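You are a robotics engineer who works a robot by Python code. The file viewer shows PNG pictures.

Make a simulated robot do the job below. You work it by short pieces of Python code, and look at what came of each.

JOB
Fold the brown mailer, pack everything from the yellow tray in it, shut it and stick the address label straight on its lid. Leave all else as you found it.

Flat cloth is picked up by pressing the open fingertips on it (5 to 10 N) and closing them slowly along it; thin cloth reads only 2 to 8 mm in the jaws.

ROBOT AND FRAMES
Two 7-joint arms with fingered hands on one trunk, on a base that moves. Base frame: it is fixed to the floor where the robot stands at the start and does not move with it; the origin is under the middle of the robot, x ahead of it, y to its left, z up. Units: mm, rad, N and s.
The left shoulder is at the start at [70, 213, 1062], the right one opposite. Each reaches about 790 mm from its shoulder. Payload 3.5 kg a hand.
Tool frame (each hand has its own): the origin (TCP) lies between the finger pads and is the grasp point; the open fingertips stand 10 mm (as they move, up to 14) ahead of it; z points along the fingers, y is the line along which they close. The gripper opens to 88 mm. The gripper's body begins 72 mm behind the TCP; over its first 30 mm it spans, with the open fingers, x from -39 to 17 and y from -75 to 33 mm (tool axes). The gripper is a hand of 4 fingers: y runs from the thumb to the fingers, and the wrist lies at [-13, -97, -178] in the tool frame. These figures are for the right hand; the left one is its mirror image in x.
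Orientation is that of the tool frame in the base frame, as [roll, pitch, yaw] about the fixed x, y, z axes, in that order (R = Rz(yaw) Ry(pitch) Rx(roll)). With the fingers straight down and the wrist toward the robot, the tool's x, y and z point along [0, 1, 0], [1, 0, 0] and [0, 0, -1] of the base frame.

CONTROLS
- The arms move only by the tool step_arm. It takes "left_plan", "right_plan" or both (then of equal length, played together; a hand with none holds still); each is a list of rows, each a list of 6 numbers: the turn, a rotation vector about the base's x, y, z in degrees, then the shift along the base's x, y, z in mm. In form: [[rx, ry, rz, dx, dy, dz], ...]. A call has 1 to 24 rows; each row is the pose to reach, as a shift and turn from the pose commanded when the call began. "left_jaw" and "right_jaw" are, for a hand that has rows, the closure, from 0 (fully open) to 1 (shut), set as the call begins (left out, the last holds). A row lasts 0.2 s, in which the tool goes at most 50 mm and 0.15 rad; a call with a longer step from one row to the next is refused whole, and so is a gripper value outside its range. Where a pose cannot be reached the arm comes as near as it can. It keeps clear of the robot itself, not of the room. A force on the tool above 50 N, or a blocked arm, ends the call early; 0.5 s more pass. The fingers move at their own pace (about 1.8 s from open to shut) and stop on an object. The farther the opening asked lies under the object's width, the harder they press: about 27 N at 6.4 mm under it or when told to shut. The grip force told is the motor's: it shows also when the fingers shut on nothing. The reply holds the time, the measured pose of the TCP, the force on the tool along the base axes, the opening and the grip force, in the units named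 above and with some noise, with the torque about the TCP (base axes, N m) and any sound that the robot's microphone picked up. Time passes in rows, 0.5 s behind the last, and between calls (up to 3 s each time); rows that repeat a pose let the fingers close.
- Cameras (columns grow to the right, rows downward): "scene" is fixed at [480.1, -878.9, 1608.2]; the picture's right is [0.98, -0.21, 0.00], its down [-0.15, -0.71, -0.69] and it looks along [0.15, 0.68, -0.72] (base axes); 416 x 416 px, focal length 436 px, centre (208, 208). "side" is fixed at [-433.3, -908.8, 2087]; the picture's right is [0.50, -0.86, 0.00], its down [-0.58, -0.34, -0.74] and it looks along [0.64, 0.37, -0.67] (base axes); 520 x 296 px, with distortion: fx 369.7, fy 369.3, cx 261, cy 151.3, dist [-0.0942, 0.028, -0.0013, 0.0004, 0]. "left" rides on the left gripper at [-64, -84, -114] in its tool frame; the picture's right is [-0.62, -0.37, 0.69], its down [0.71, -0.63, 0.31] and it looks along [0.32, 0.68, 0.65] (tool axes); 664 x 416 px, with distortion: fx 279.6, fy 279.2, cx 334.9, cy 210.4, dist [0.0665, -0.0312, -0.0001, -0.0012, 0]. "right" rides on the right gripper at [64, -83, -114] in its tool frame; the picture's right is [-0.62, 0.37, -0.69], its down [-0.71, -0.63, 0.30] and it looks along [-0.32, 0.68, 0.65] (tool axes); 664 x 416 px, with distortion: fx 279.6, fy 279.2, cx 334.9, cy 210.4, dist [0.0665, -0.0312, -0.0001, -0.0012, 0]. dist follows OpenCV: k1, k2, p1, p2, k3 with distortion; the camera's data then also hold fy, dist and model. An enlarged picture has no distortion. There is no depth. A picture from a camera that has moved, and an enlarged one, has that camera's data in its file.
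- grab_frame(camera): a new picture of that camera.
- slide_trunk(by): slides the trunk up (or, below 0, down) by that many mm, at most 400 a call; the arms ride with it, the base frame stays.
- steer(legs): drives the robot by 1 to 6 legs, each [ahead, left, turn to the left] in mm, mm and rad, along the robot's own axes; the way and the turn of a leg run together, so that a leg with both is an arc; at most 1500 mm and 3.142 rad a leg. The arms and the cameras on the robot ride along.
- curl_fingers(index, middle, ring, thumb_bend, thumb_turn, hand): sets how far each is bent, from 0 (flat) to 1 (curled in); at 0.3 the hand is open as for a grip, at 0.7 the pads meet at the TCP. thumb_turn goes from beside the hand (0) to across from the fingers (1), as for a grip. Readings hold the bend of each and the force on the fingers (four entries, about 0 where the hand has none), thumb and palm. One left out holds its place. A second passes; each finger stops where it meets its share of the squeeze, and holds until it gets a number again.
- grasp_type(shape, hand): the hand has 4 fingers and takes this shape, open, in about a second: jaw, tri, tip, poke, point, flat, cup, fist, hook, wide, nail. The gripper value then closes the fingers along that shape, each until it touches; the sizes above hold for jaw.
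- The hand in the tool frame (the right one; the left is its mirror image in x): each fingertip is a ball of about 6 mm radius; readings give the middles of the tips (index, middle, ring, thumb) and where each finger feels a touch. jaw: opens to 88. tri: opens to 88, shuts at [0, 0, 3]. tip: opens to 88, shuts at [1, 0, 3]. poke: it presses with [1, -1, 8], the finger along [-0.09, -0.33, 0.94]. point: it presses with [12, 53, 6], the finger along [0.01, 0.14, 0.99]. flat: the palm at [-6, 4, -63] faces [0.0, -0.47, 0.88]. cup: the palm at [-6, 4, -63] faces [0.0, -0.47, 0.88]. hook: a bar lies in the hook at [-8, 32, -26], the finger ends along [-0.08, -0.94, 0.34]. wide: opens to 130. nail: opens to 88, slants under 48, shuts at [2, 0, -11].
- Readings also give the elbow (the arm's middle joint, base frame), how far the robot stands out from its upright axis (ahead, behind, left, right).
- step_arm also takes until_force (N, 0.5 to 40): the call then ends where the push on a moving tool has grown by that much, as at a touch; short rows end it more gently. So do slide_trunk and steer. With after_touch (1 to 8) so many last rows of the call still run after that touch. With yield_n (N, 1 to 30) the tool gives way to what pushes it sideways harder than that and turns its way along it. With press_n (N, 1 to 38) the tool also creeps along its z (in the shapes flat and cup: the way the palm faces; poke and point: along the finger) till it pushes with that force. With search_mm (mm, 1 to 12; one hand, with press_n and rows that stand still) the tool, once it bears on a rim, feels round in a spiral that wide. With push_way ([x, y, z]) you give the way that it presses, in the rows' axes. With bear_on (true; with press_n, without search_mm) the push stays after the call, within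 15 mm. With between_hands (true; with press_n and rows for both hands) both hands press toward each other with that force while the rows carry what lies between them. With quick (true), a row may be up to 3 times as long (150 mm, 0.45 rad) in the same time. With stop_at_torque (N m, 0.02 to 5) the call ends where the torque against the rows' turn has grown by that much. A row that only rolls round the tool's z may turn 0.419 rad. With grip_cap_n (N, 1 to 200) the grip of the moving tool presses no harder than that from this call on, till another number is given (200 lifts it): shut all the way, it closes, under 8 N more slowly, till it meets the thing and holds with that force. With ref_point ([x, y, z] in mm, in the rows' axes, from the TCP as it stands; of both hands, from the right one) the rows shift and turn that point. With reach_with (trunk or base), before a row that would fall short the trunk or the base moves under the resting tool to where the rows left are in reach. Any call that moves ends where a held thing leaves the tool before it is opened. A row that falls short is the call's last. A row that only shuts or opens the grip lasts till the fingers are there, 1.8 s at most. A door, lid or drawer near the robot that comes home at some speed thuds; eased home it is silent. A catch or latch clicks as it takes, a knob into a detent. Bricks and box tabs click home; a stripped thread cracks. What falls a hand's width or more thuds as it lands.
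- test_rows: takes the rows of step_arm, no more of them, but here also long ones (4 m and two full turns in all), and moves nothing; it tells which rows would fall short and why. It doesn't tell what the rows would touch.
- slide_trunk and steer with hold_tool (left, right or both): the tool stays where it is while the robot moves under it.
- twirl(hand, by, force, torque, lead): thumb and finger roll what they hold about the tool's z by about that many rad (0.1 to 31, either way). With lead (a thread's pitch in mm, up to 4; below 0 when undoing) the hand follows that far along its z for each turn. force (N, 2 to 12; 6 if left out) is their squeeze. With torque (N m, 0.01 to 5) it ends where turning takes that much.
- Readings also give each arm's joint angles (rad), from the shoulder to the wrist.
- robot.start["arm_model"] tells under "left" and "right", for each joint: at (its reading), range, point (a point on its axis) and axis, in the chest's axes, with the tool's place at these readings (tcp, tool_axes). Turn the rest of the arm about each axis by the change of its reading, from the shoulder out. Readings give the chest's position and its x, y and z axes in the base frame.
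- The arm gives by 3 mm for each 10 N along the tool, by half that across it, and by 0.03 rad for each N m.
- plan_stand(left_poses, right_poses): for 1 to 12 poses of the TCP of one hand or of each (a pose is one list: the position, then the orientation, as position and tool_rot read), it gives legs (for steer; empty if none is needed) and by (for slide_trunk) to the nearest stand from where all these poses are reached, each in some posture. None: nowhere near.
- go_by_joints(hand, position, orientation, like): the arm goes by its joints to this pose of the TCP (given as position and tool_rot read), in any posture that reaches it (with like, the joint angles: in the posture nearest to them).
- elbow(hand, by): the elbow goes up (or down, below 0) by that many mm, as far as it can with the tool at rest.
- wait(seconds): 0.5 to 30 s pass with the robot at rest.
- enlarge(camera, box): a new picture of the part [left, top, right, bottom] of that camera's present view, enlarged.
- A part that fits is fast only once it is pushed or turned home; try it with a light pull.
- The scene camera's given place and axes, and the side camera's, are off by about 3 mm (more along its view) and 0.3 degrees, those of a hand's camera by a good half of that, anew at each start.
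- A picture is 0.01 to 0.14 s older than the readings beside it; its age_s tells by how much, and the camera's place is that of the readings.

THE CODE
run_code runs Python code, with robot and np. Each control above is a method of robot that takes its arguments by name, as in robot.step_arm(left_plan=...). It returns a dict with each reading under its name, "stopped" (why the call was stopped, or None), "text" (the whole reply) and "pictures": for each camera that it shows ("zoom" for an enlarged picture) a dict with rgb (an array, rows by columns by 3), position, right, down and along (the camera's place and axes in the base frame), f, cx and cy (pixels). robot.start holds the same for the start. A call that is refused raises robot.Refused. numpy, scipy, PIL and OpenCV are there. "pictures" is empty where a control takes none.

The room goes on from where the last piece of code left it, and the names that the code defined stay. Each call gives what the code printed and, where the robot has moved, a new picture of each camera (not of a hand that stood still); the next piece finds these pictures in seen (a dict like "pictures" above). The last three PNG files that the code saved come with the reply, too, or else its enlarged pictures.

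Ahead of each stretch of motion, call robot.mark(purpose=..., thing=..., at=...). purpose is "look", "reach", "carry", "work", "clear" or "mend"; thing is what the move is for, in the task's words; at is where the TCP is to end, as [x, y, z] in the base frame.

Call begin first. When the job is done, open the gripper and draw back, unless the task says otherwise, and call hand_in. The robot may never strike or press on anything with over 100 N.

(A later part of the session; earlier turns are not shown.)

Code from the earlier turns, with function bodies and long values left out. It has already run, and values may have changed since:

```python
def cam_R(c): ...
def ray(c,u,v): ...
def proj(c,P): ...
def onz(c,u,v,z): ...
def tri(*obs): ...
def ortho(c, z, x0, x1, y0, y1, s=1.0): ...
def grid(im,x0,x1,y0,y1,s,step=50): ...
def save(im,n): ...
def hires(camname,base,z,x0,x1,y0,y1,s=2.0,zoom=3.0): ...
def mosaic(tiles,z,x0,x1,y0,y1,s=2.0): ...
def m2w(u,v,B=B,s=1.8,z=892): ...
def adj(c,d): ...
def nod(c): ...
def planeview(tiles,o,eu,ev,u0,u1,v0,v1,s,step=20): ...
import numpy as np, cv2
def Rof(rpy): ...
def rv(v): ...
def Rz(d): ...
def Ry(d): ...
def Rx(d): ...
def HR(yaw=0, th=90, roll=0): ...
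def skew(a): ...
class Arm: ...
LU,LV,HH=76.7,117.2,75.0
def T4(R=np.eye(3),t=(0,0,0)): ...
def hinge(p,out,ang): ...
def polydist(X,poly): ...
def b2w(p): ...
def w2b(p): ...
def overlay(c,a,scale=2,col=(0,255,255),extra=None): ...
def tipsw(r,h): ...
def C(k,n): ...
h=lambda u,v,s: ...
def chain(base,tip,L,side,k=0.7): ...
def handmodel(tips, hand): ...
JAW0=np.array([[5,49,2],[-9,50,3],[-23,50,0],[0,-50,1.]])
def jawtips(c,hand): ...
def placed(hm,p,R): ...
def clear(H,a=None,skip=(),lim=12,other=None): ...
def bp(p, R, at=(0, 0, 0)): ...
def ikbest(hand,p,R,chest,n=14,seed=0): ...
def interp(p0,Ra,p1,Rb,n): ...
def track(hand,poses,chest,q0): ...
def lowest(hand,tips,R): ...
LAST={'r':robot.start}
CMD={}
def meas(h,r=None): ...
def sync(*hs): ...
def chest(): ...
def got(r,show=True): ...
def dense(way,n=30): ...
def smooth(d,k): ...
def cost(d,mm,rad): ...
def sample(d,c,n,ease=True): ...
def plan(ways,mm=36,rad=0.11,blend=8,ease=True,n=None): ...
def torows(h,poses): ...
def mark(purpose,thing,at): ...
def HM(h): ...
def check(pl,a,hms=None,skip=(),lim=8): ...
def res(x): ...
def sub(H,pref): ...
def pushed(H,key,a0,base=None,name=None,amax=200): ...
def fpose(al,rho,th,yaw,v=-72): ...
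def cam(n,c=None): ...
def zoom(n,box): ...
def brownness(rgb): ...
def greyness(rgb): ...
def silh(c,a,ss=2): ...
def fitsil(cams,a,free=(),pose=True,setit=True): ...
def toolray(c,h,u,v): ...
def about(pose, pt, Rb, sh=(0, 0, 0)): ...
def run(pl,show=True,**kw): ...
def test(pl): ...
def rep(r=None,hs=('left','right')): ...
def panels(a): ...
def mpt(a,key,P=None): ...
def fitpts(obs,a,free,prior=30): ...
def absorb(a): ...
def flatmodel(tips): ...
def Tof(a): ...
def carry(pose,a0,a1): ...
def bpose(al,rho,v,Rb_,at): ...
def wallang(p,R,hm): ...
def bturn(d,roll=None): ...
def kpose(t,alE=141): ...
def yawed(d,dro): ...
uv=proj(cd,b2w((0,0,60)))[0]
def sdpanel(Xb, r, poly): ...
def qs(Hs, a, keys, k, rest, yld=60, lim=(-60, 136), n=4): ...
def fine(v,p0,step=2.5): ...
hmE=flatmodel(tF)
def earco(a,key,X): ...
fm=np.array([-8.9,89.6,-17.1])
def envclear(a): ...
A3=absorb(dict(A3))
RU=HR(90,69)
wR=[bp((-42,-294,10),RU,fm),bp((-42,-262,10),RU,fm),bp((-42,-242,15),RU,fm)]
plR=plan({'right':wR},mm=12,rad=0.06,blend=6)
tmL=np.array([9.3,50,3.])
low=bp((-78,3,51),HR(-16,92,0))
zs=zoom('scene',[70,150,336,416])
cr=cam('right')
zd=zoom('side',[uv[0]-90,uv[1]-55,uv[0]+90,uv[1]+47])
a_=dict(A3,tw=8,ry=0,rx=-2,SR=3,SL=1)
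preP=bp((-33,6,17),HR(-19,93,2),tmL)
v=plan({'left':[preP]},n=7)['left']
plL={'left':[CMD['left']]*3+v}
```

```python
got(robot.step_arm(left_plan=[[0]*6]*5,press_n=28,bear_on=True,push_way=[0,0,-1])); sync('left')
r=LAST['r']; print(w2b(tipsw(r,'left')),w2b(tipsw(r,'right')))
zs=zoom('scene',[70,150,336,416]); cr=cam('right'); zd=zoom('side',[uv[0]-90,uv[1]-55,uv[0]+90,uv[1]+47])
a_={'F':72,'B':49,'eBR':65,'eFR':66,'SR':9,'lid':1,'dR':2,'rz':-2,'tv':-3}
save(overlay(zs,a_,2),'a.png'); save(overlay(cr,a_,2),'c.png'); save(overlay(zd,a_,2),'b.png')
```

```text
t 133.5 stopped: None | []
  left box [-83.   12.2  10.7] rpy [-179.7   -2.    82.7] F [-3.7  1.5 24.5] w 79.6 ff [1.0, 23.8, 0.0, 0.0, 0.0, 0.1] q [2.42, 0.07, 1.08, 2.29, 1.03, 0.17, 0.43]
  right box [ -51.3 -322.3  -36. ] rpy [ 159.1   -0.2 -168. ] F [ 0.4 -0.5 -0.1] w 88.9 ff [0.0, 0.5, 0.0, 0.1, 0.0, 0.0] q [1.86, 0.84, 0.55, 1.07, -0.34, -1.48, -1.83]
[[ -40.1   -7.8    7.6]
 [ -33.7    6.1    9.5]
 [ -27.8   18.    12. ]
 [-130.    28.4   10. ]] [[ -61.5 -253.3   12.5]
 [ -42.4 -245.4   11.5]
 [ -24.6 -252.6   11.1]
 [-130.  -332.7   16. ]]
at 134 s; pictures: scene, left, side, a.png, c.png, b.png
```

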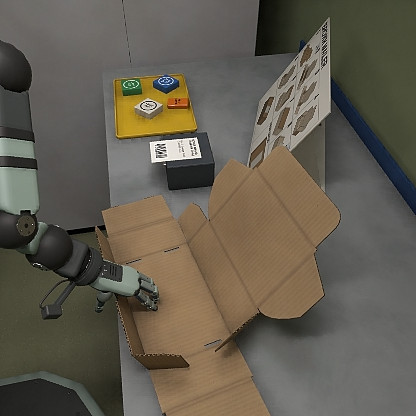

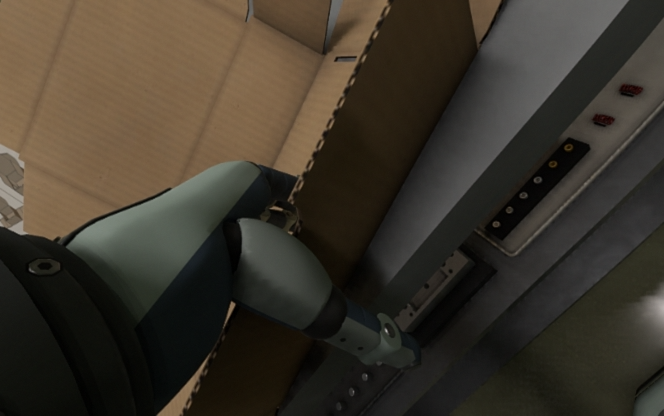

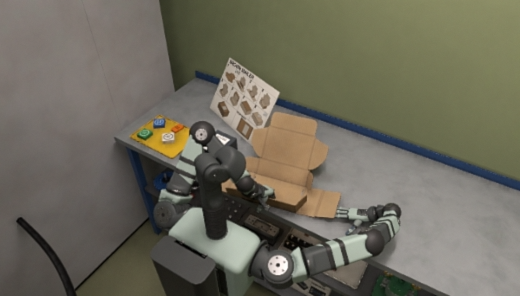

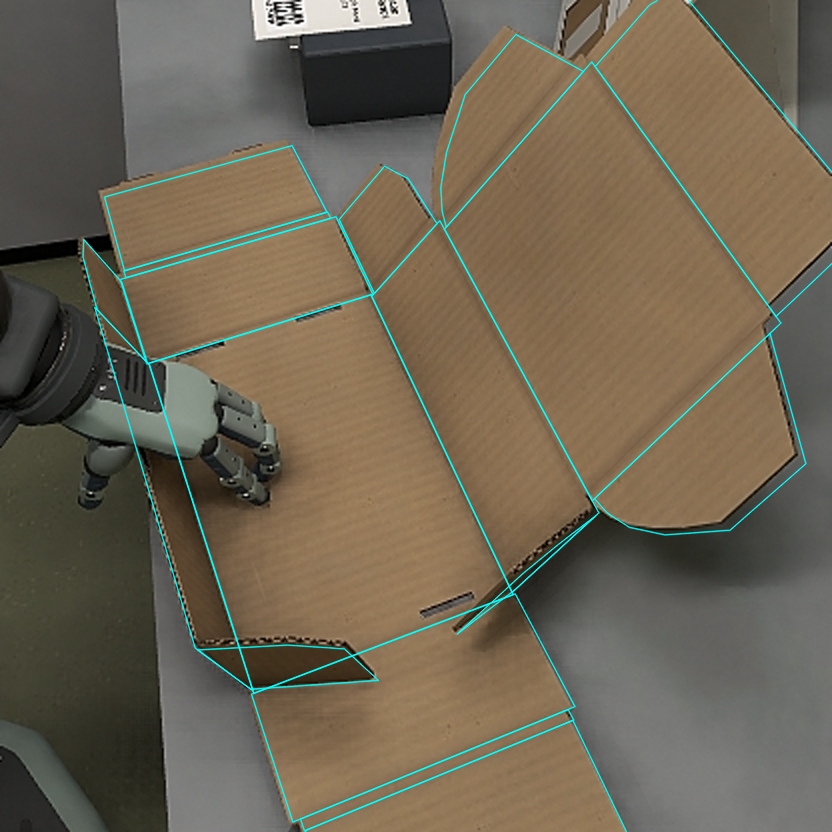

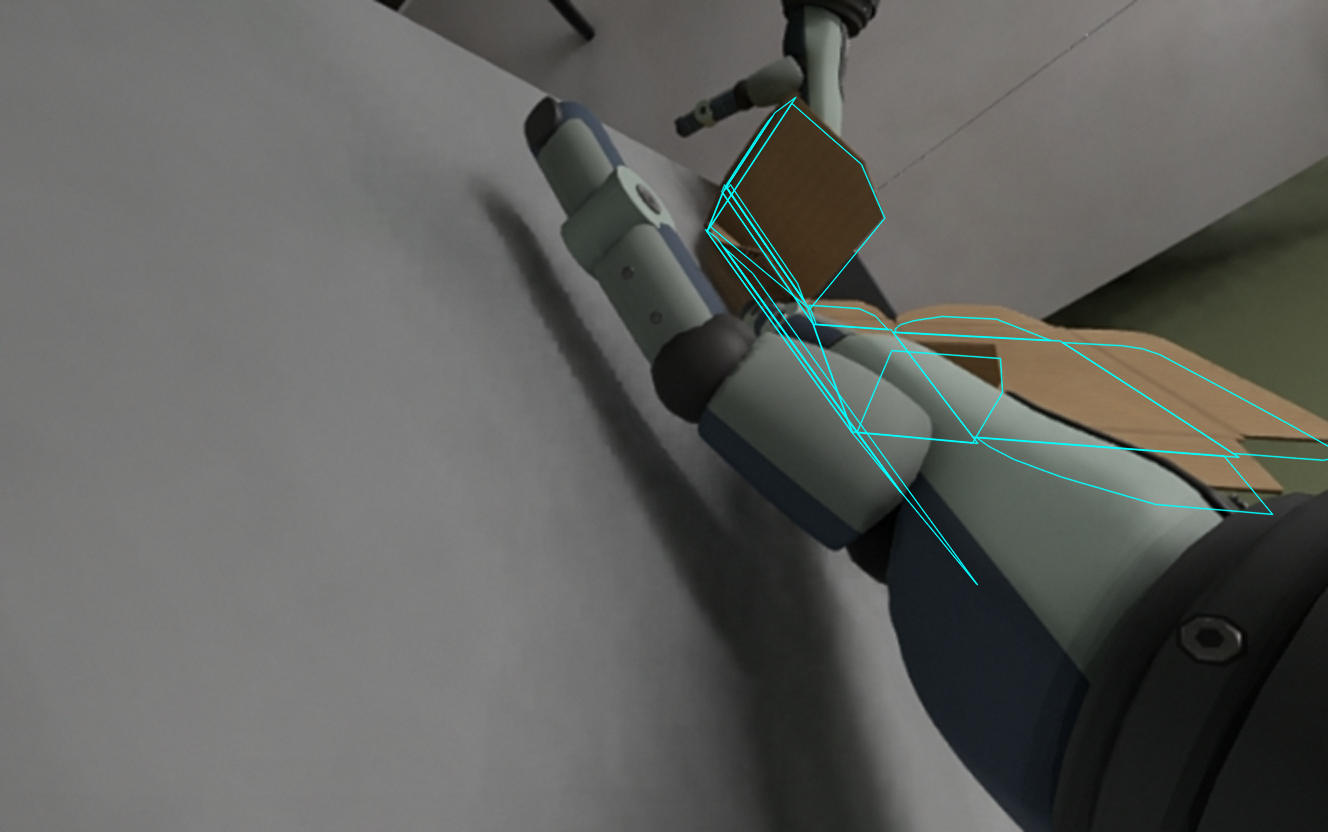

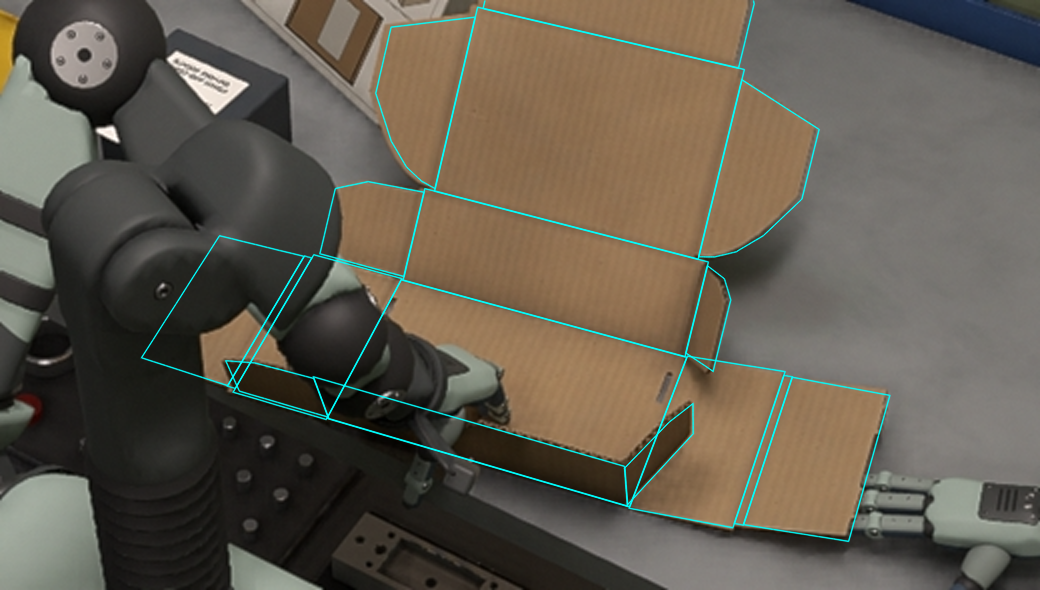

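```python
cl=cam('left')
ob=[(zs,2,(795,455),('dR',5)),(zs,2,(724,521),('dR',4)),(zs,2,(507,27),('dL',5)),(zs,2,(381,164),('eBL',2)),(zs,2,(447,605),'RB'),(zs,2,(318,313),'LB'),(zs,2,(200,349),'LF'),
    (zs,2,(100,190),('IL',3)),(zs,2,(289,142),('IL',2)),(zs,2,(573,707),('SR',2)),(zs,2,(290,822),('SR',3)),(zs,2,(375,678),('eFR',1)),(zs,2,(343,641),('eFR',2)),(zs,2,(196,643),('F',3)),(zs,2,(454,630),('eBR',1)),
    (zd,2,(817,129),('dR',5)),(zd,2,(886,389),('IR',2)),(zd,2,(851,535),('IR',3)),(zd,2,(625,463),('F',3)),(zd,2,(666,387),'RB'),
    (cr,2,(1281,491),('dR',5))]
A=fitpts(ob,a_,['tu','tv','rz','B','F','SR','TR','eFR','eBR']); A=absorb(A)
src='''
def spt(S,th,d,u,side='R',off=7.25,fT=0.5):
    # fingertip middle on the outer face of the inner side panel, box frame
    s=-1 if side=='R' else 1; dr=lambda a:np.array([0,s*np.cos(np.radians(a)),np.sin(np.radians(a))])
    return np.array([u,s*LV,-1.2])+76*dr(S)+6.5*dr(S+fT*th)+d*dr(S+th)+off*dr(S+th-90)
def sa(S,th,side='R',fT=0.5): return {'S'+side:S,'T'+side:th*fT,'I'+side:th*(1-fT)}
'''
open('lib8.py','w').write(src); exec(src)
print(w2b(tipsw(LAST['r'],'right')))
tj=np.array([-9,50,3.])
w3=[bp(spt(S,3,d,u),HR(90,th),fm) for S,d,u,th in [(18,48,-40,68),(32,49,-36,65),(46,51,-31,62),(58,53,-27,59)]]
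pl=plan({'right':w3},mm=16,rad=0.07,blend=8); test(pl)
for q in pl['right']: print(w2b(q[0]+q[1]@fm).round(0), clear(placed(hmE,*q),dict(A,SR=0),('SR','TR','IR'),10))
w4=[bp(spt(S,t,d,u),HR(90,th),tj) for S,t,d,u,th in [(68,3,56,-25,57),(80,4,56,-25,57),(92,8,55,-25,58),(97,18,54,-25,61),(96,32,52,-25,66),(93,48,50,-25,72),(90,65,47,-25,78)]]
hmJ=handmodel(JAW0,'right'); hL=placed(HM('left'),*meas('left'))
test({'right':w3+w4})
for q,(S,t) in zip(w4,[(68,3),(80,4),(92,8),(97,18),(96,32),(93,48),(90,65)]): print(w2b(q[0]+q[1]@tj).round(0),w2b(q[0]+q[1]@JAW0[3]).round(0), clear(placed(hmJ,*q),dict(A,**sa(S,t)),(),10,hL), clear(hL,dict(A,**sa(S,t)),('base','F','table'),25))
```

```text
{'tu': -0.4, 'tv': -1.3, 'rz': -1.8, 'B': 51.3, 'F': 73.0, 'SR': 6.5, 'TR': 8.4, 'eFR': 66.7, 'eBR': 65.7}
res mm [1.6, 2.8, 2.0, 1.2, 1.2, 1.5, 1.6, 4.2, 1.4, 0.5, 1.1, 1.7, 1.7, 0.4, 1.9, 1.8, 0.2, 4.0, 1.7, 1.0, 4.6]
BOX {'c': array([ 513.2, -428.6,  881. ]), 'yaw': np.float64(9.768723910351813)}
[[ -53.2 -253.8   12.5]
 [ -34.3 -245.3   11.5]
 [ -16.3 -251.9   11.1]
 [-119.1 -335.3   16. ]]
test: every row is in reach
[ -38. -243.   27.] {}
[ -39. -240.   42.] {}
[ -37. -233.   60.] {}
[ -34. -223.   78.] {}
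[ -31. -212.   93.] {}
[ -29. -202.  103.] {}
[ -27. -193.  112.] {}
test: every row is in reach
[ -25. -173.  126.] [ -34. -258.   73.] {'IR': ('middle3', 0.1)} {}
[ -25. -144.  135.] [ -34. -229.   82.] {'IR': ('middle3', 0.1)} {}
[ -25. -111.  137.] [ -34. -197.   85.] {'IR': ('middle3', 0.0)} {}
[-25. -90. 132.] [ -34. -178.   86.] {'IR': ('middle3', 0.1)} {}
[-25. -81. 126.] [ -34. -173.   87.] {'IR': ('middle3', 0.0)} {}
[-25. -76. 118.] [ -34. -172.   89.] {'IR': ('middle3', 0.1)} {}
[-25. -74. 107.] [ -34. -172.   88.] {'IR': ('middle3', 0.1)} {}
at 137 s; pictures: scene, side
```

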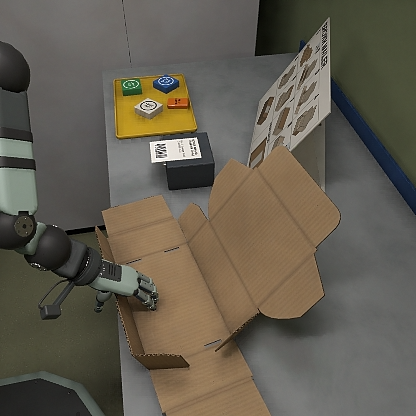

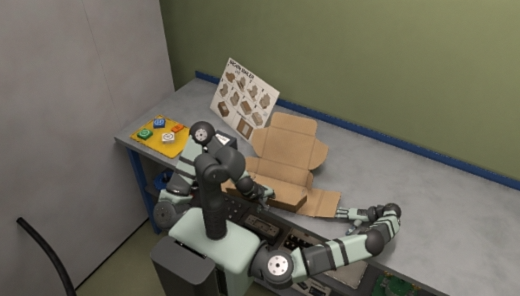

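```python
w3=[bp(spt(S,3,d,u),HR(90,th),fm) for S,d,u,th in [(18,48,-34,68),(32,49,-33,65),(46,51,-30,62),(58,53,-27,59)]]
pl=plan({'right':w3},mm=14,rad=0.07,blend=8)
mark('work','right side wall of the mailer',w3[-1][0])
if test(pl):
    r=run(pl); print(w2b(tipsw(r,'right')),r.get('right_touch'))
def look(a,names=('scene','side','right'),sbox=(70,150,336,416)):
    global zs,zd,cr,cl
    for n,f in zip(names,('a.png','b.png','c.png')):
        if n=='scene': zs=zoom('scene',sbox); c=zs
        elif n=='side':
            q=proj(cam('side'),b2w((0,0,60)))[0]; zd=zoom('side',[q[0]-80,q[1]-48,q[0]+80,q[1]+43]); c=zd
        elif n=='right': cr=cam('right'); c=cr
        else: cl=cam('left'); c=cl
        save(overlay(c,a,2),f)
look(dict(A,**sa(56,8)),('scene','side','left'))
```

```text
test: every row is in reach
t 140.2 stopped: None | []
  left box [-83.2  10.   10.1] rpy [179.8  -2.1  82.9] F [-8.8  3.9 26.7] w 79.6 ff [0.0, 27.4, 0.0, 0.1, 0.2, 0.1] q [2.42, 0.07, 1.08, 2.3, 1.04, 0.18, 0.45]
  right box [ -33.6 -260.7   50.8] rpy [ 148.9    0.2 -169.9] F [-0.3 -1.   0.8] w 88.6 ff [0.1, 0.6, 0.0, 0.0, 0.0, 0.0] q [1.96, 0.92, 0.74, 1.26, -0.3, -1.44, -1.64]
[[ -43.6 -201.7  111.2]
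 [ -29.1 -194.9  103.7]
 [  -8.  -201.   110.5]
 [-112.6 -280.    99.8]] [None, [-1.9, 89.8, -9.0], None, None]
at 142 s; pictures: scene, right, side, a.png, b.png, c.png
```

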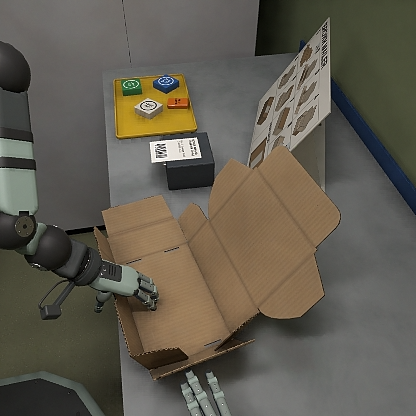

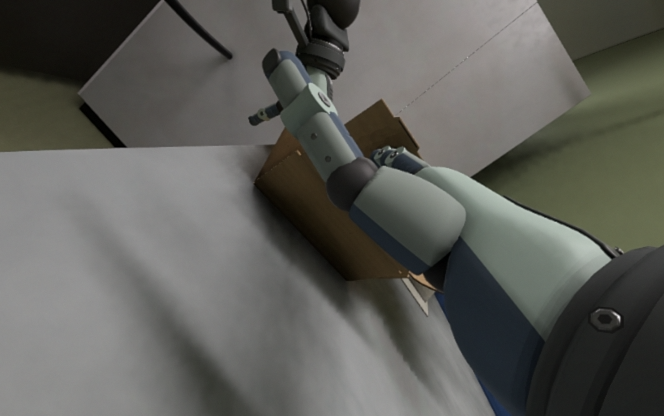

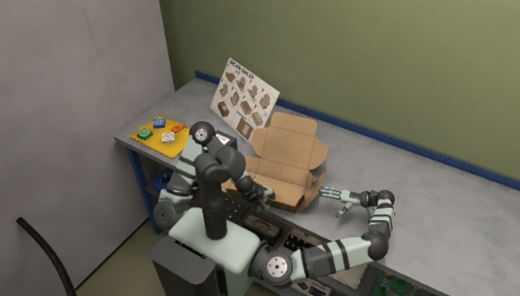

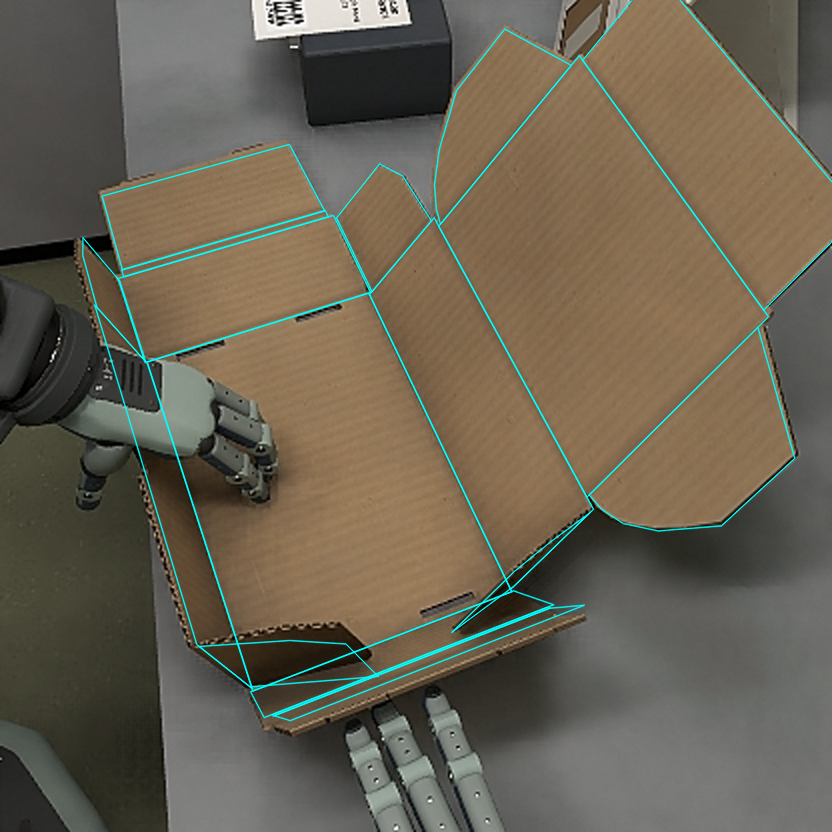

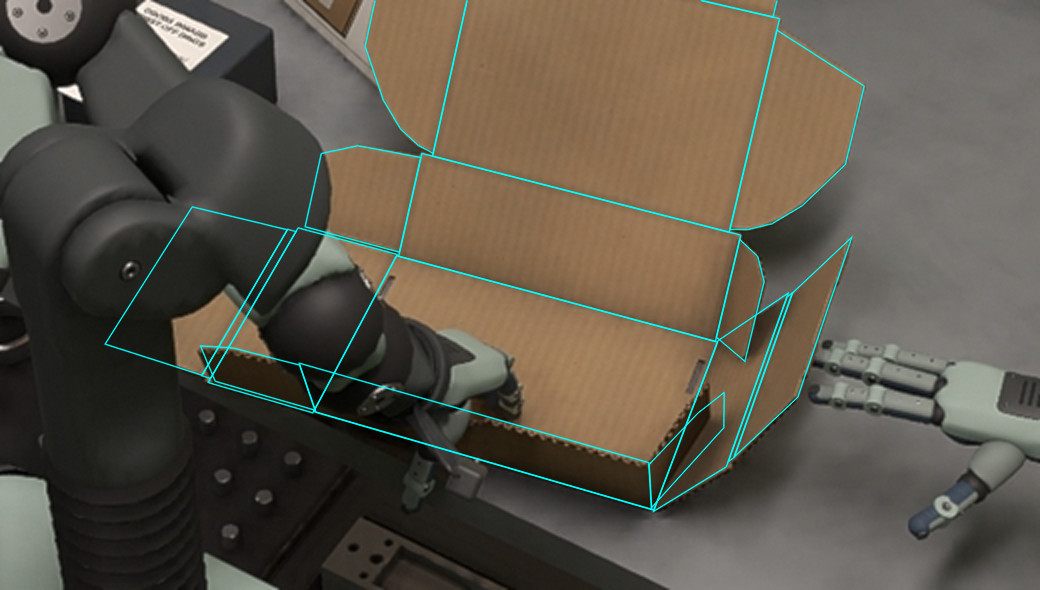

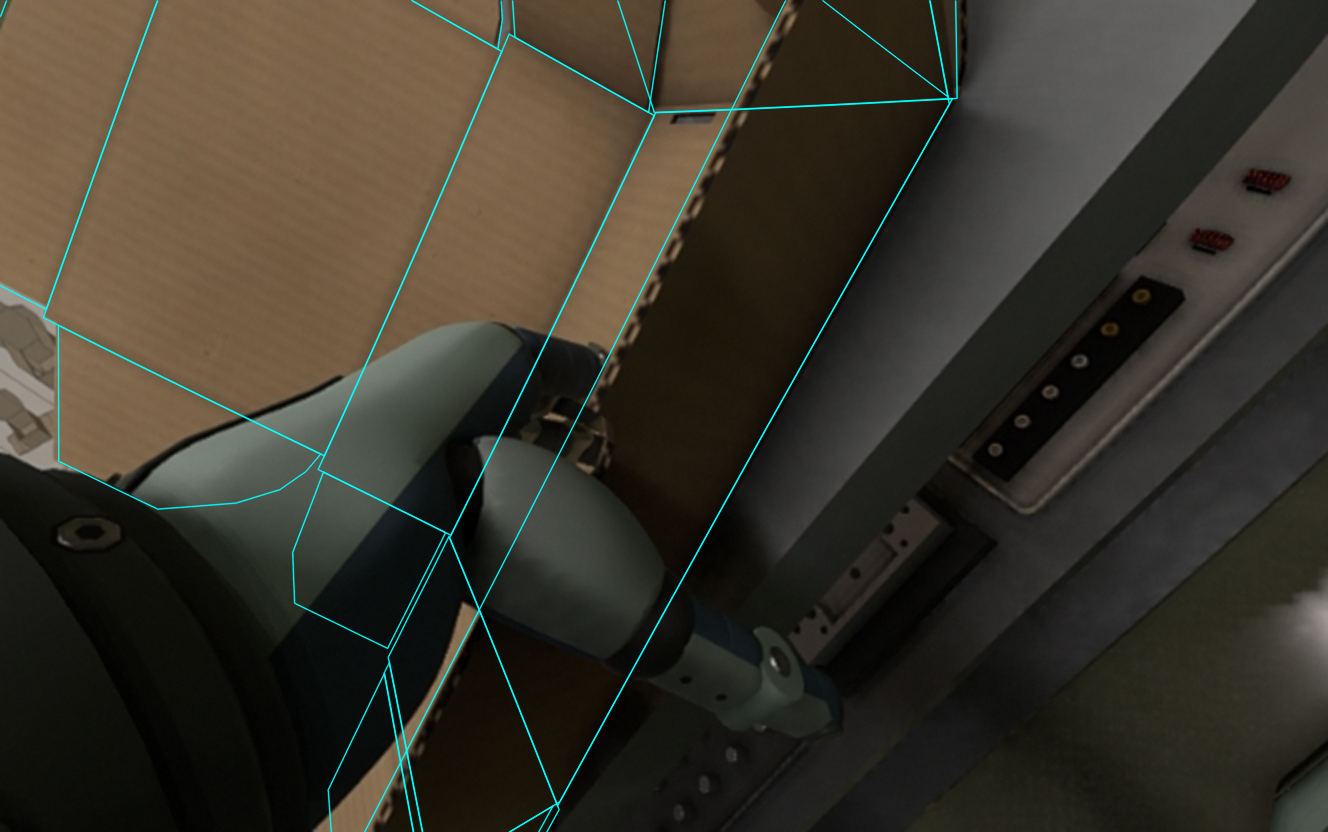

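```python
w4a=[bp(spt(S,t,d,u),HR(90,th),tj) for S,t,d,u,th in [(66,12,55,-25,57),(74,14,55,-25,57)]]
pl=plan({'right':w4a},n=13,blend=8)
mark('work','right side wall of the mailer',w4a[-1][0])
if test(pl):
    r=run(pl,right_jaw=0.0); print(r['right_fingertips'],w2b(tipsw(r,'right')),r.get('right_touch'))
look(dict(A,**sa(74,14),eFR=85,eBR=75),('scene','side','right'))
```

```text
test: every row is in reach
t 145.0 stopped: None | []
  left box [-83.    9.8  10.2] rpy [179.8  -2.1  82.8] F [-8.2  3.9 26.7] w 75.6 ff [0.0, 27.2, 0.1, 0.0, 0.4, 0.0] q [2.42, 0.07, 1.08, 2.29, 1.04, 0.18, 0.44]
  right box [ -30.8 -192.3  106.3] rpy [ 147.1   -0.1 -169.9] F [-0.4 -0.4  0.4] w 85.6 ff [0.0, 0.9, 0.1, 0.0, 0.1, 0.0] q [2.09, 0.9, 0.79, 1.46, -0.26, -1.28, -1.52]
[[6.4, 49.9, 1.3], [-8.9, 49.8, 3.5], [-23.4, 49.9, 1.2], [-0.2, -50.1, 0.5]] [[ -37.3 -149.8  132.3]
 [ -22.1 -148.6  130.4]
 [  -7.5 -149.7  132.4]
 [ -30.4 -234.1   78.7]] [None, [-6.9, 55.0, 4.2], None, None]
at 147 s; pictures: scene, right, left, side, a.png, b.png, c.png
```

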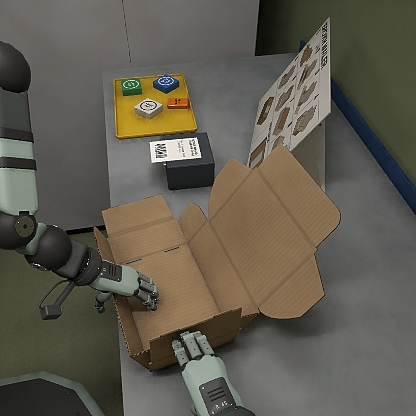

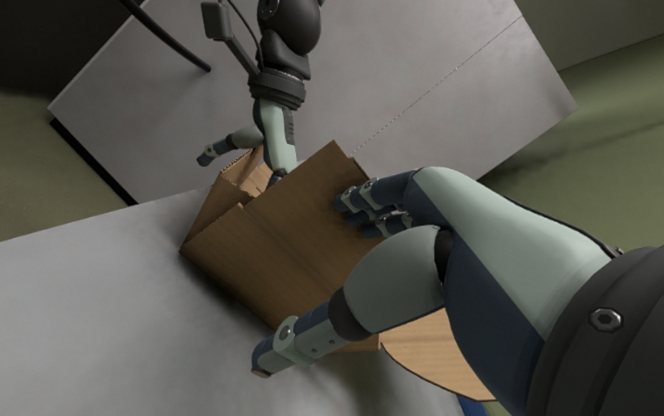

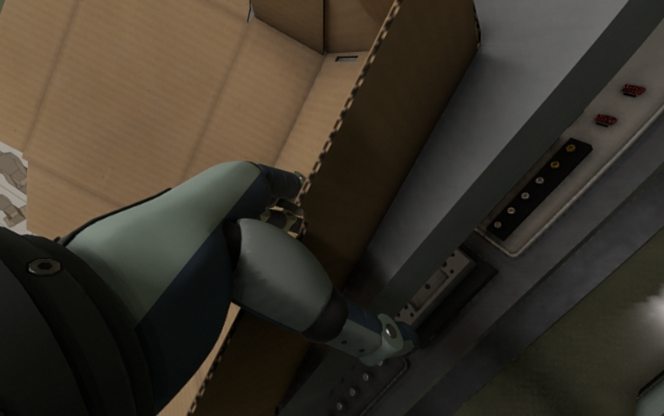

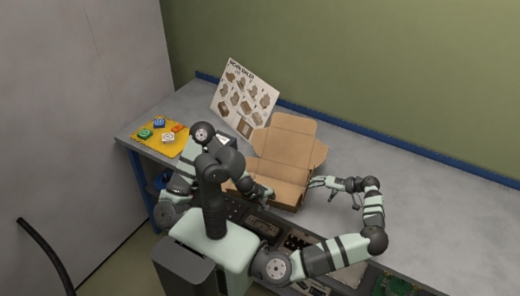

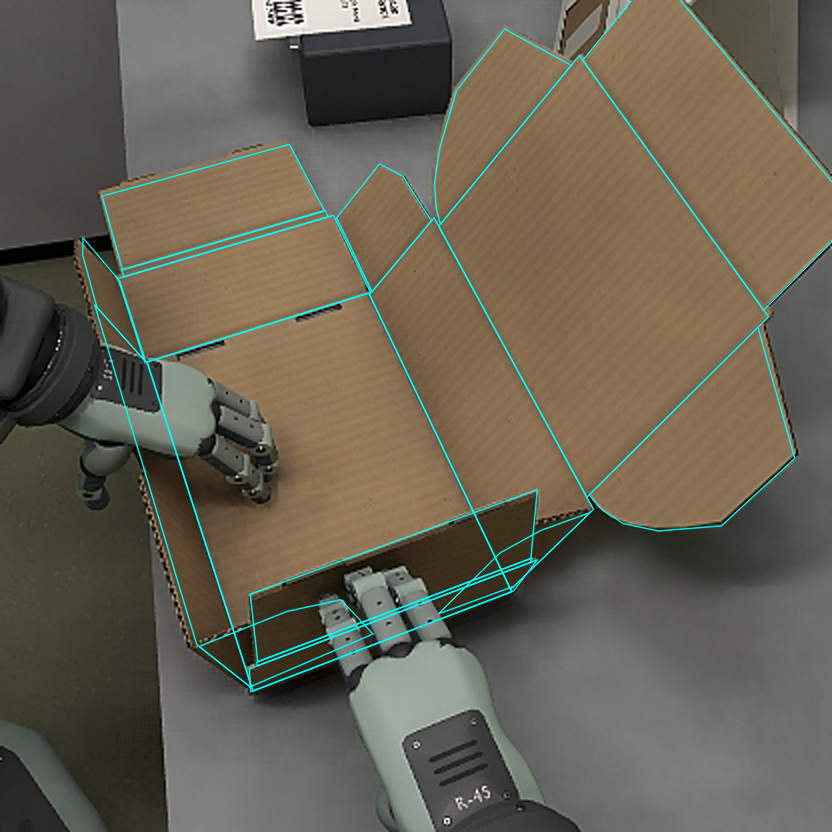

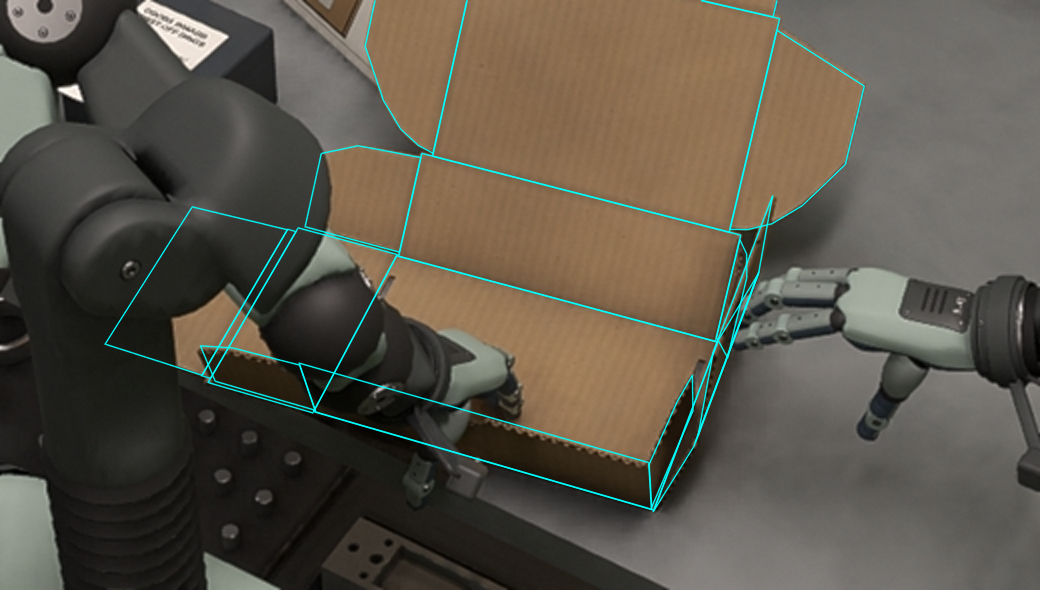

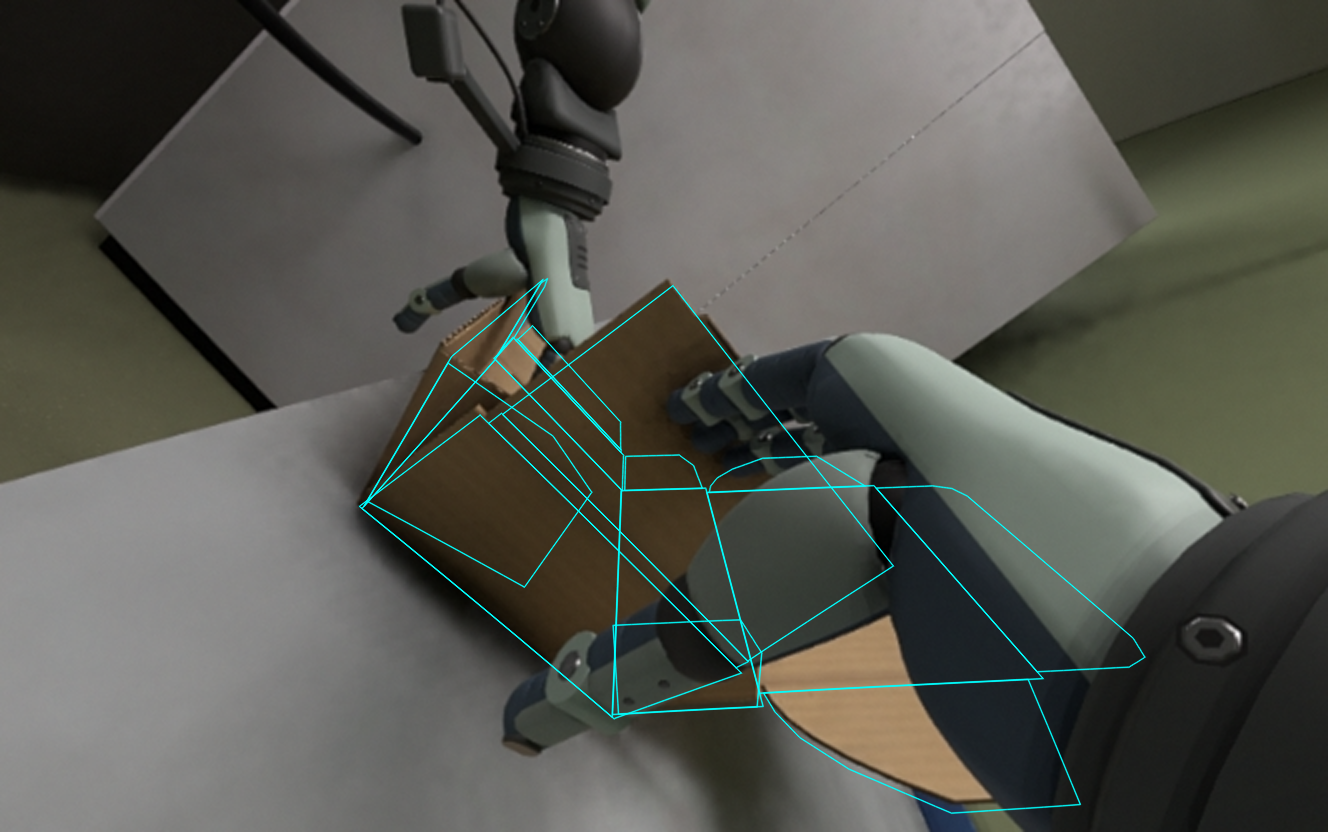

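```python
w4b=[bp(spt(S,t,d,u),HR(90,th),tj) for S,t,d,u,th in [(84,18,54,-23,58),(91,26,53,-23,61),(92,38,51,-23,66),(91,50,49,-23,72),(89,62,47,-23,77)]]
pl=plan({'right':w4b},mm=9,rad=0.05,blend=8)
mark('work','right inner panel of the mailer',w4b[-1][0])
if test(pl):
    r=run(pl); print(r['right_fingertips'],w2b(tipsw(r,'right')),r.get('right_touch'))
look(dict(A,**sa(90,60),eFR=90,eBR=92),('scene','side','right'))
```

```text
test: every row is in reach
t 149.8 stopped: None | []
  left box [-83.   10.   10.4] rpy [179.7  -2.1  82.8] F [-6.8  3.  27.4] w 77.6 ff [0.1, 27.7, 0.0, 0.1, 0.5, 0.1] q [2.42, 0.06, 1.08, 2.29, 1.04, 0.17, 0.44]
  right box [ -30.8 -128.2  102.6] rpy [ 166.6    0.1 -169.9] F [-0.1 -0.7  3.3] w 85.9 ff [0.1, 3.4, 0.0, 0.1, 0.0, 0.0] q [2.34, 0.64, 0.66, 1.63, 0.0, -1.03, -1.6]
[[6.4, 49.9, 1.3], [-10.1, 51.7, 3.5], [-23.4, 49.9, 1.2], [-0.2, -50.1, 0.5]] [[ -37.5  -79.4  112.9]
 [ -21.   -77.   111.2]
 [  -7.7  -79.2  113.1]
 [ -30.3 -176.8   90.5]] [None, [-7.8, 52.8, 8.9], None, None]
at 151 s; pictures: scene, right, side, a.png, b.png, c.png
```

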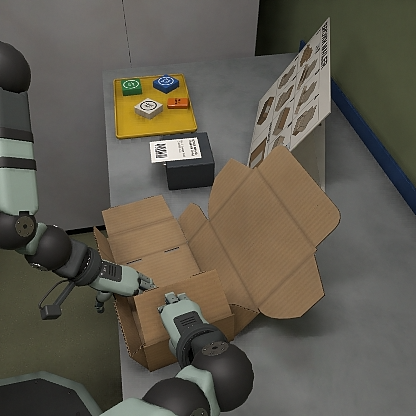

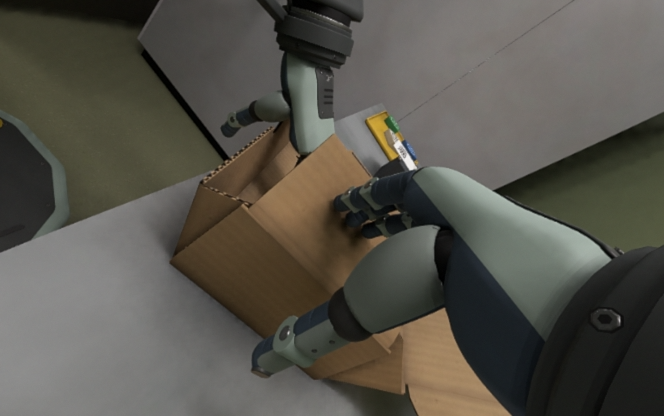

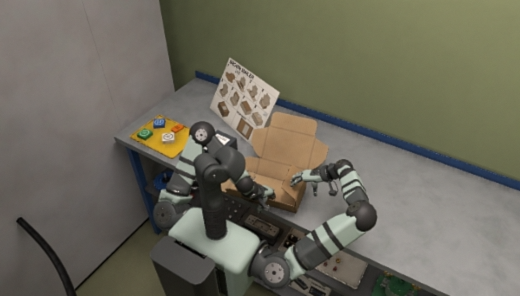

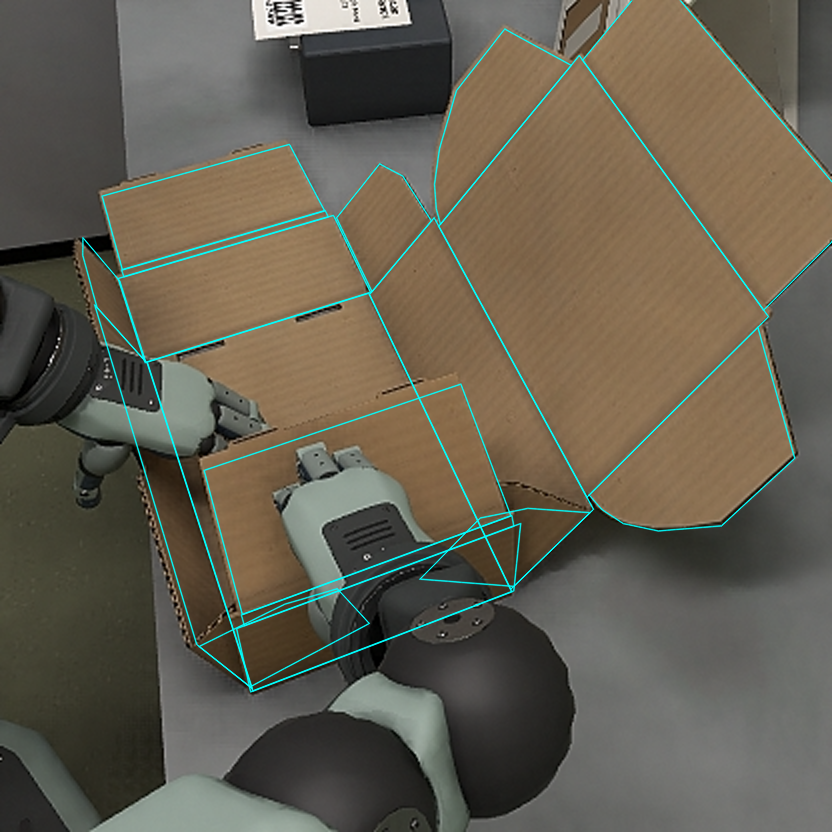

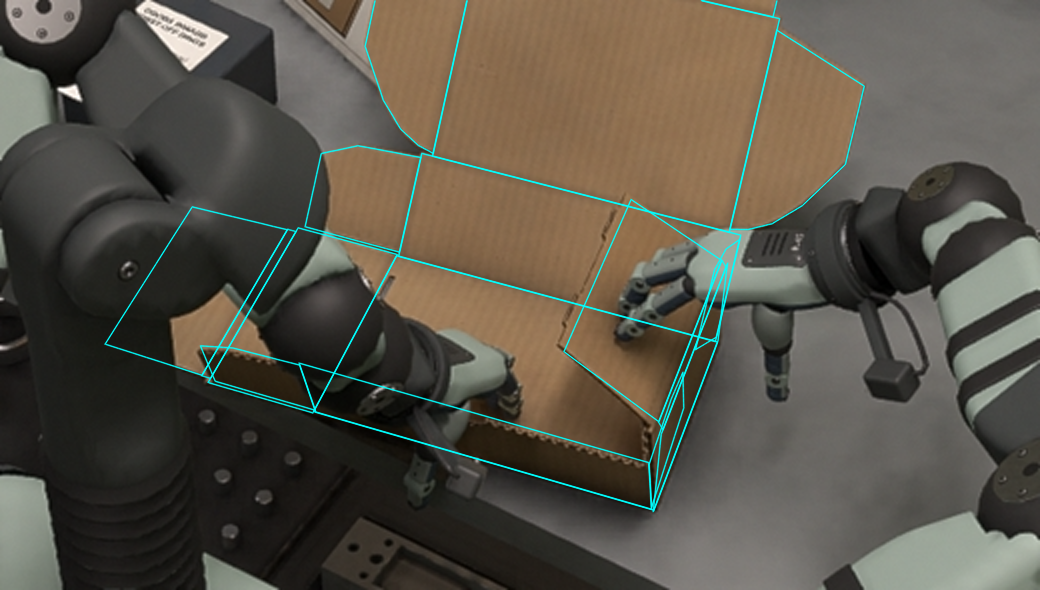

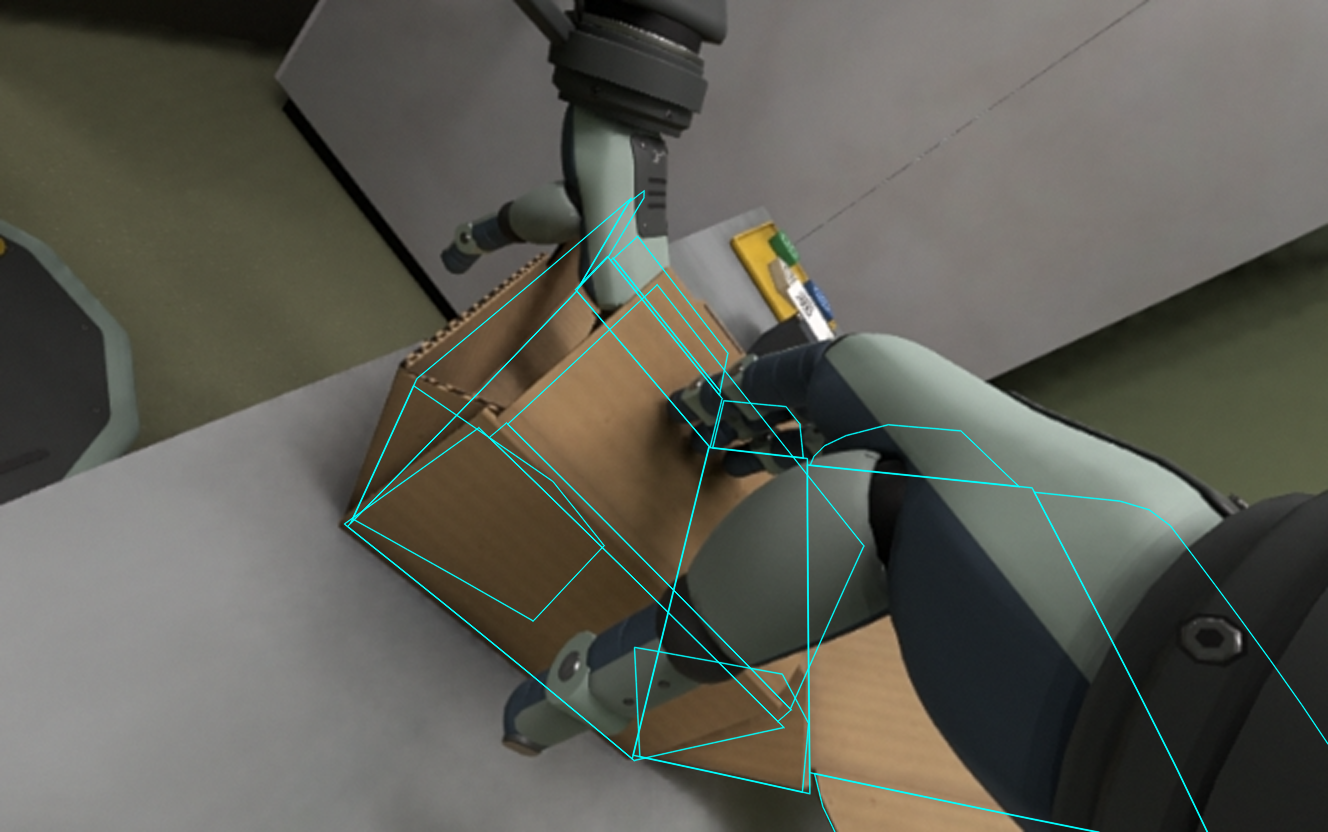

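```python
zr=zoom('right',[150,120,350,245]); z2=zoom('scene',[120,270,270,390])
ob=[(zs,2,(199,459),('IR',3)),(zs,2,(456,373),('IR',2)),(zs,2,(231,610),('SR',3)),(zs,2,(188,641),('F',3)),(zs,2,(795,455),('dR',5)),(zd,2,(558,346),('IR',3)),(zd,2,(625,194),('IR',2)),
    (cr,2,(667,267),('IR',3)),(cr,2,(478,412),('SR',3)),(cr,2,(401,367),('F',3)),(cr,2,(783,712),('SR',2))]
A4=fitpts(ob,dict(A,**sa(94,54),eFR=100,eBR=105),['B','F','SR','TR','IR'])
save(overlay(zr,A4,2),'a.png'); save(cv2.resize(zr['rgb'],None,fx=2,fy=2),'b.png'); save(overlay(z2,A4,2),'c.png')
```

```text
{'B': 51.2, 'F': 69.6, 'SR': 95.3, 'TR': 23.1, 'IR': 27.7}
res mm [0.7, 0.8, 3.1, 3.6, 1.4, 0.8, 0.6, 2.5, 3.4, 0.7, 1.3]
at 153 s; pictures: a.png, b.png, c.png
```

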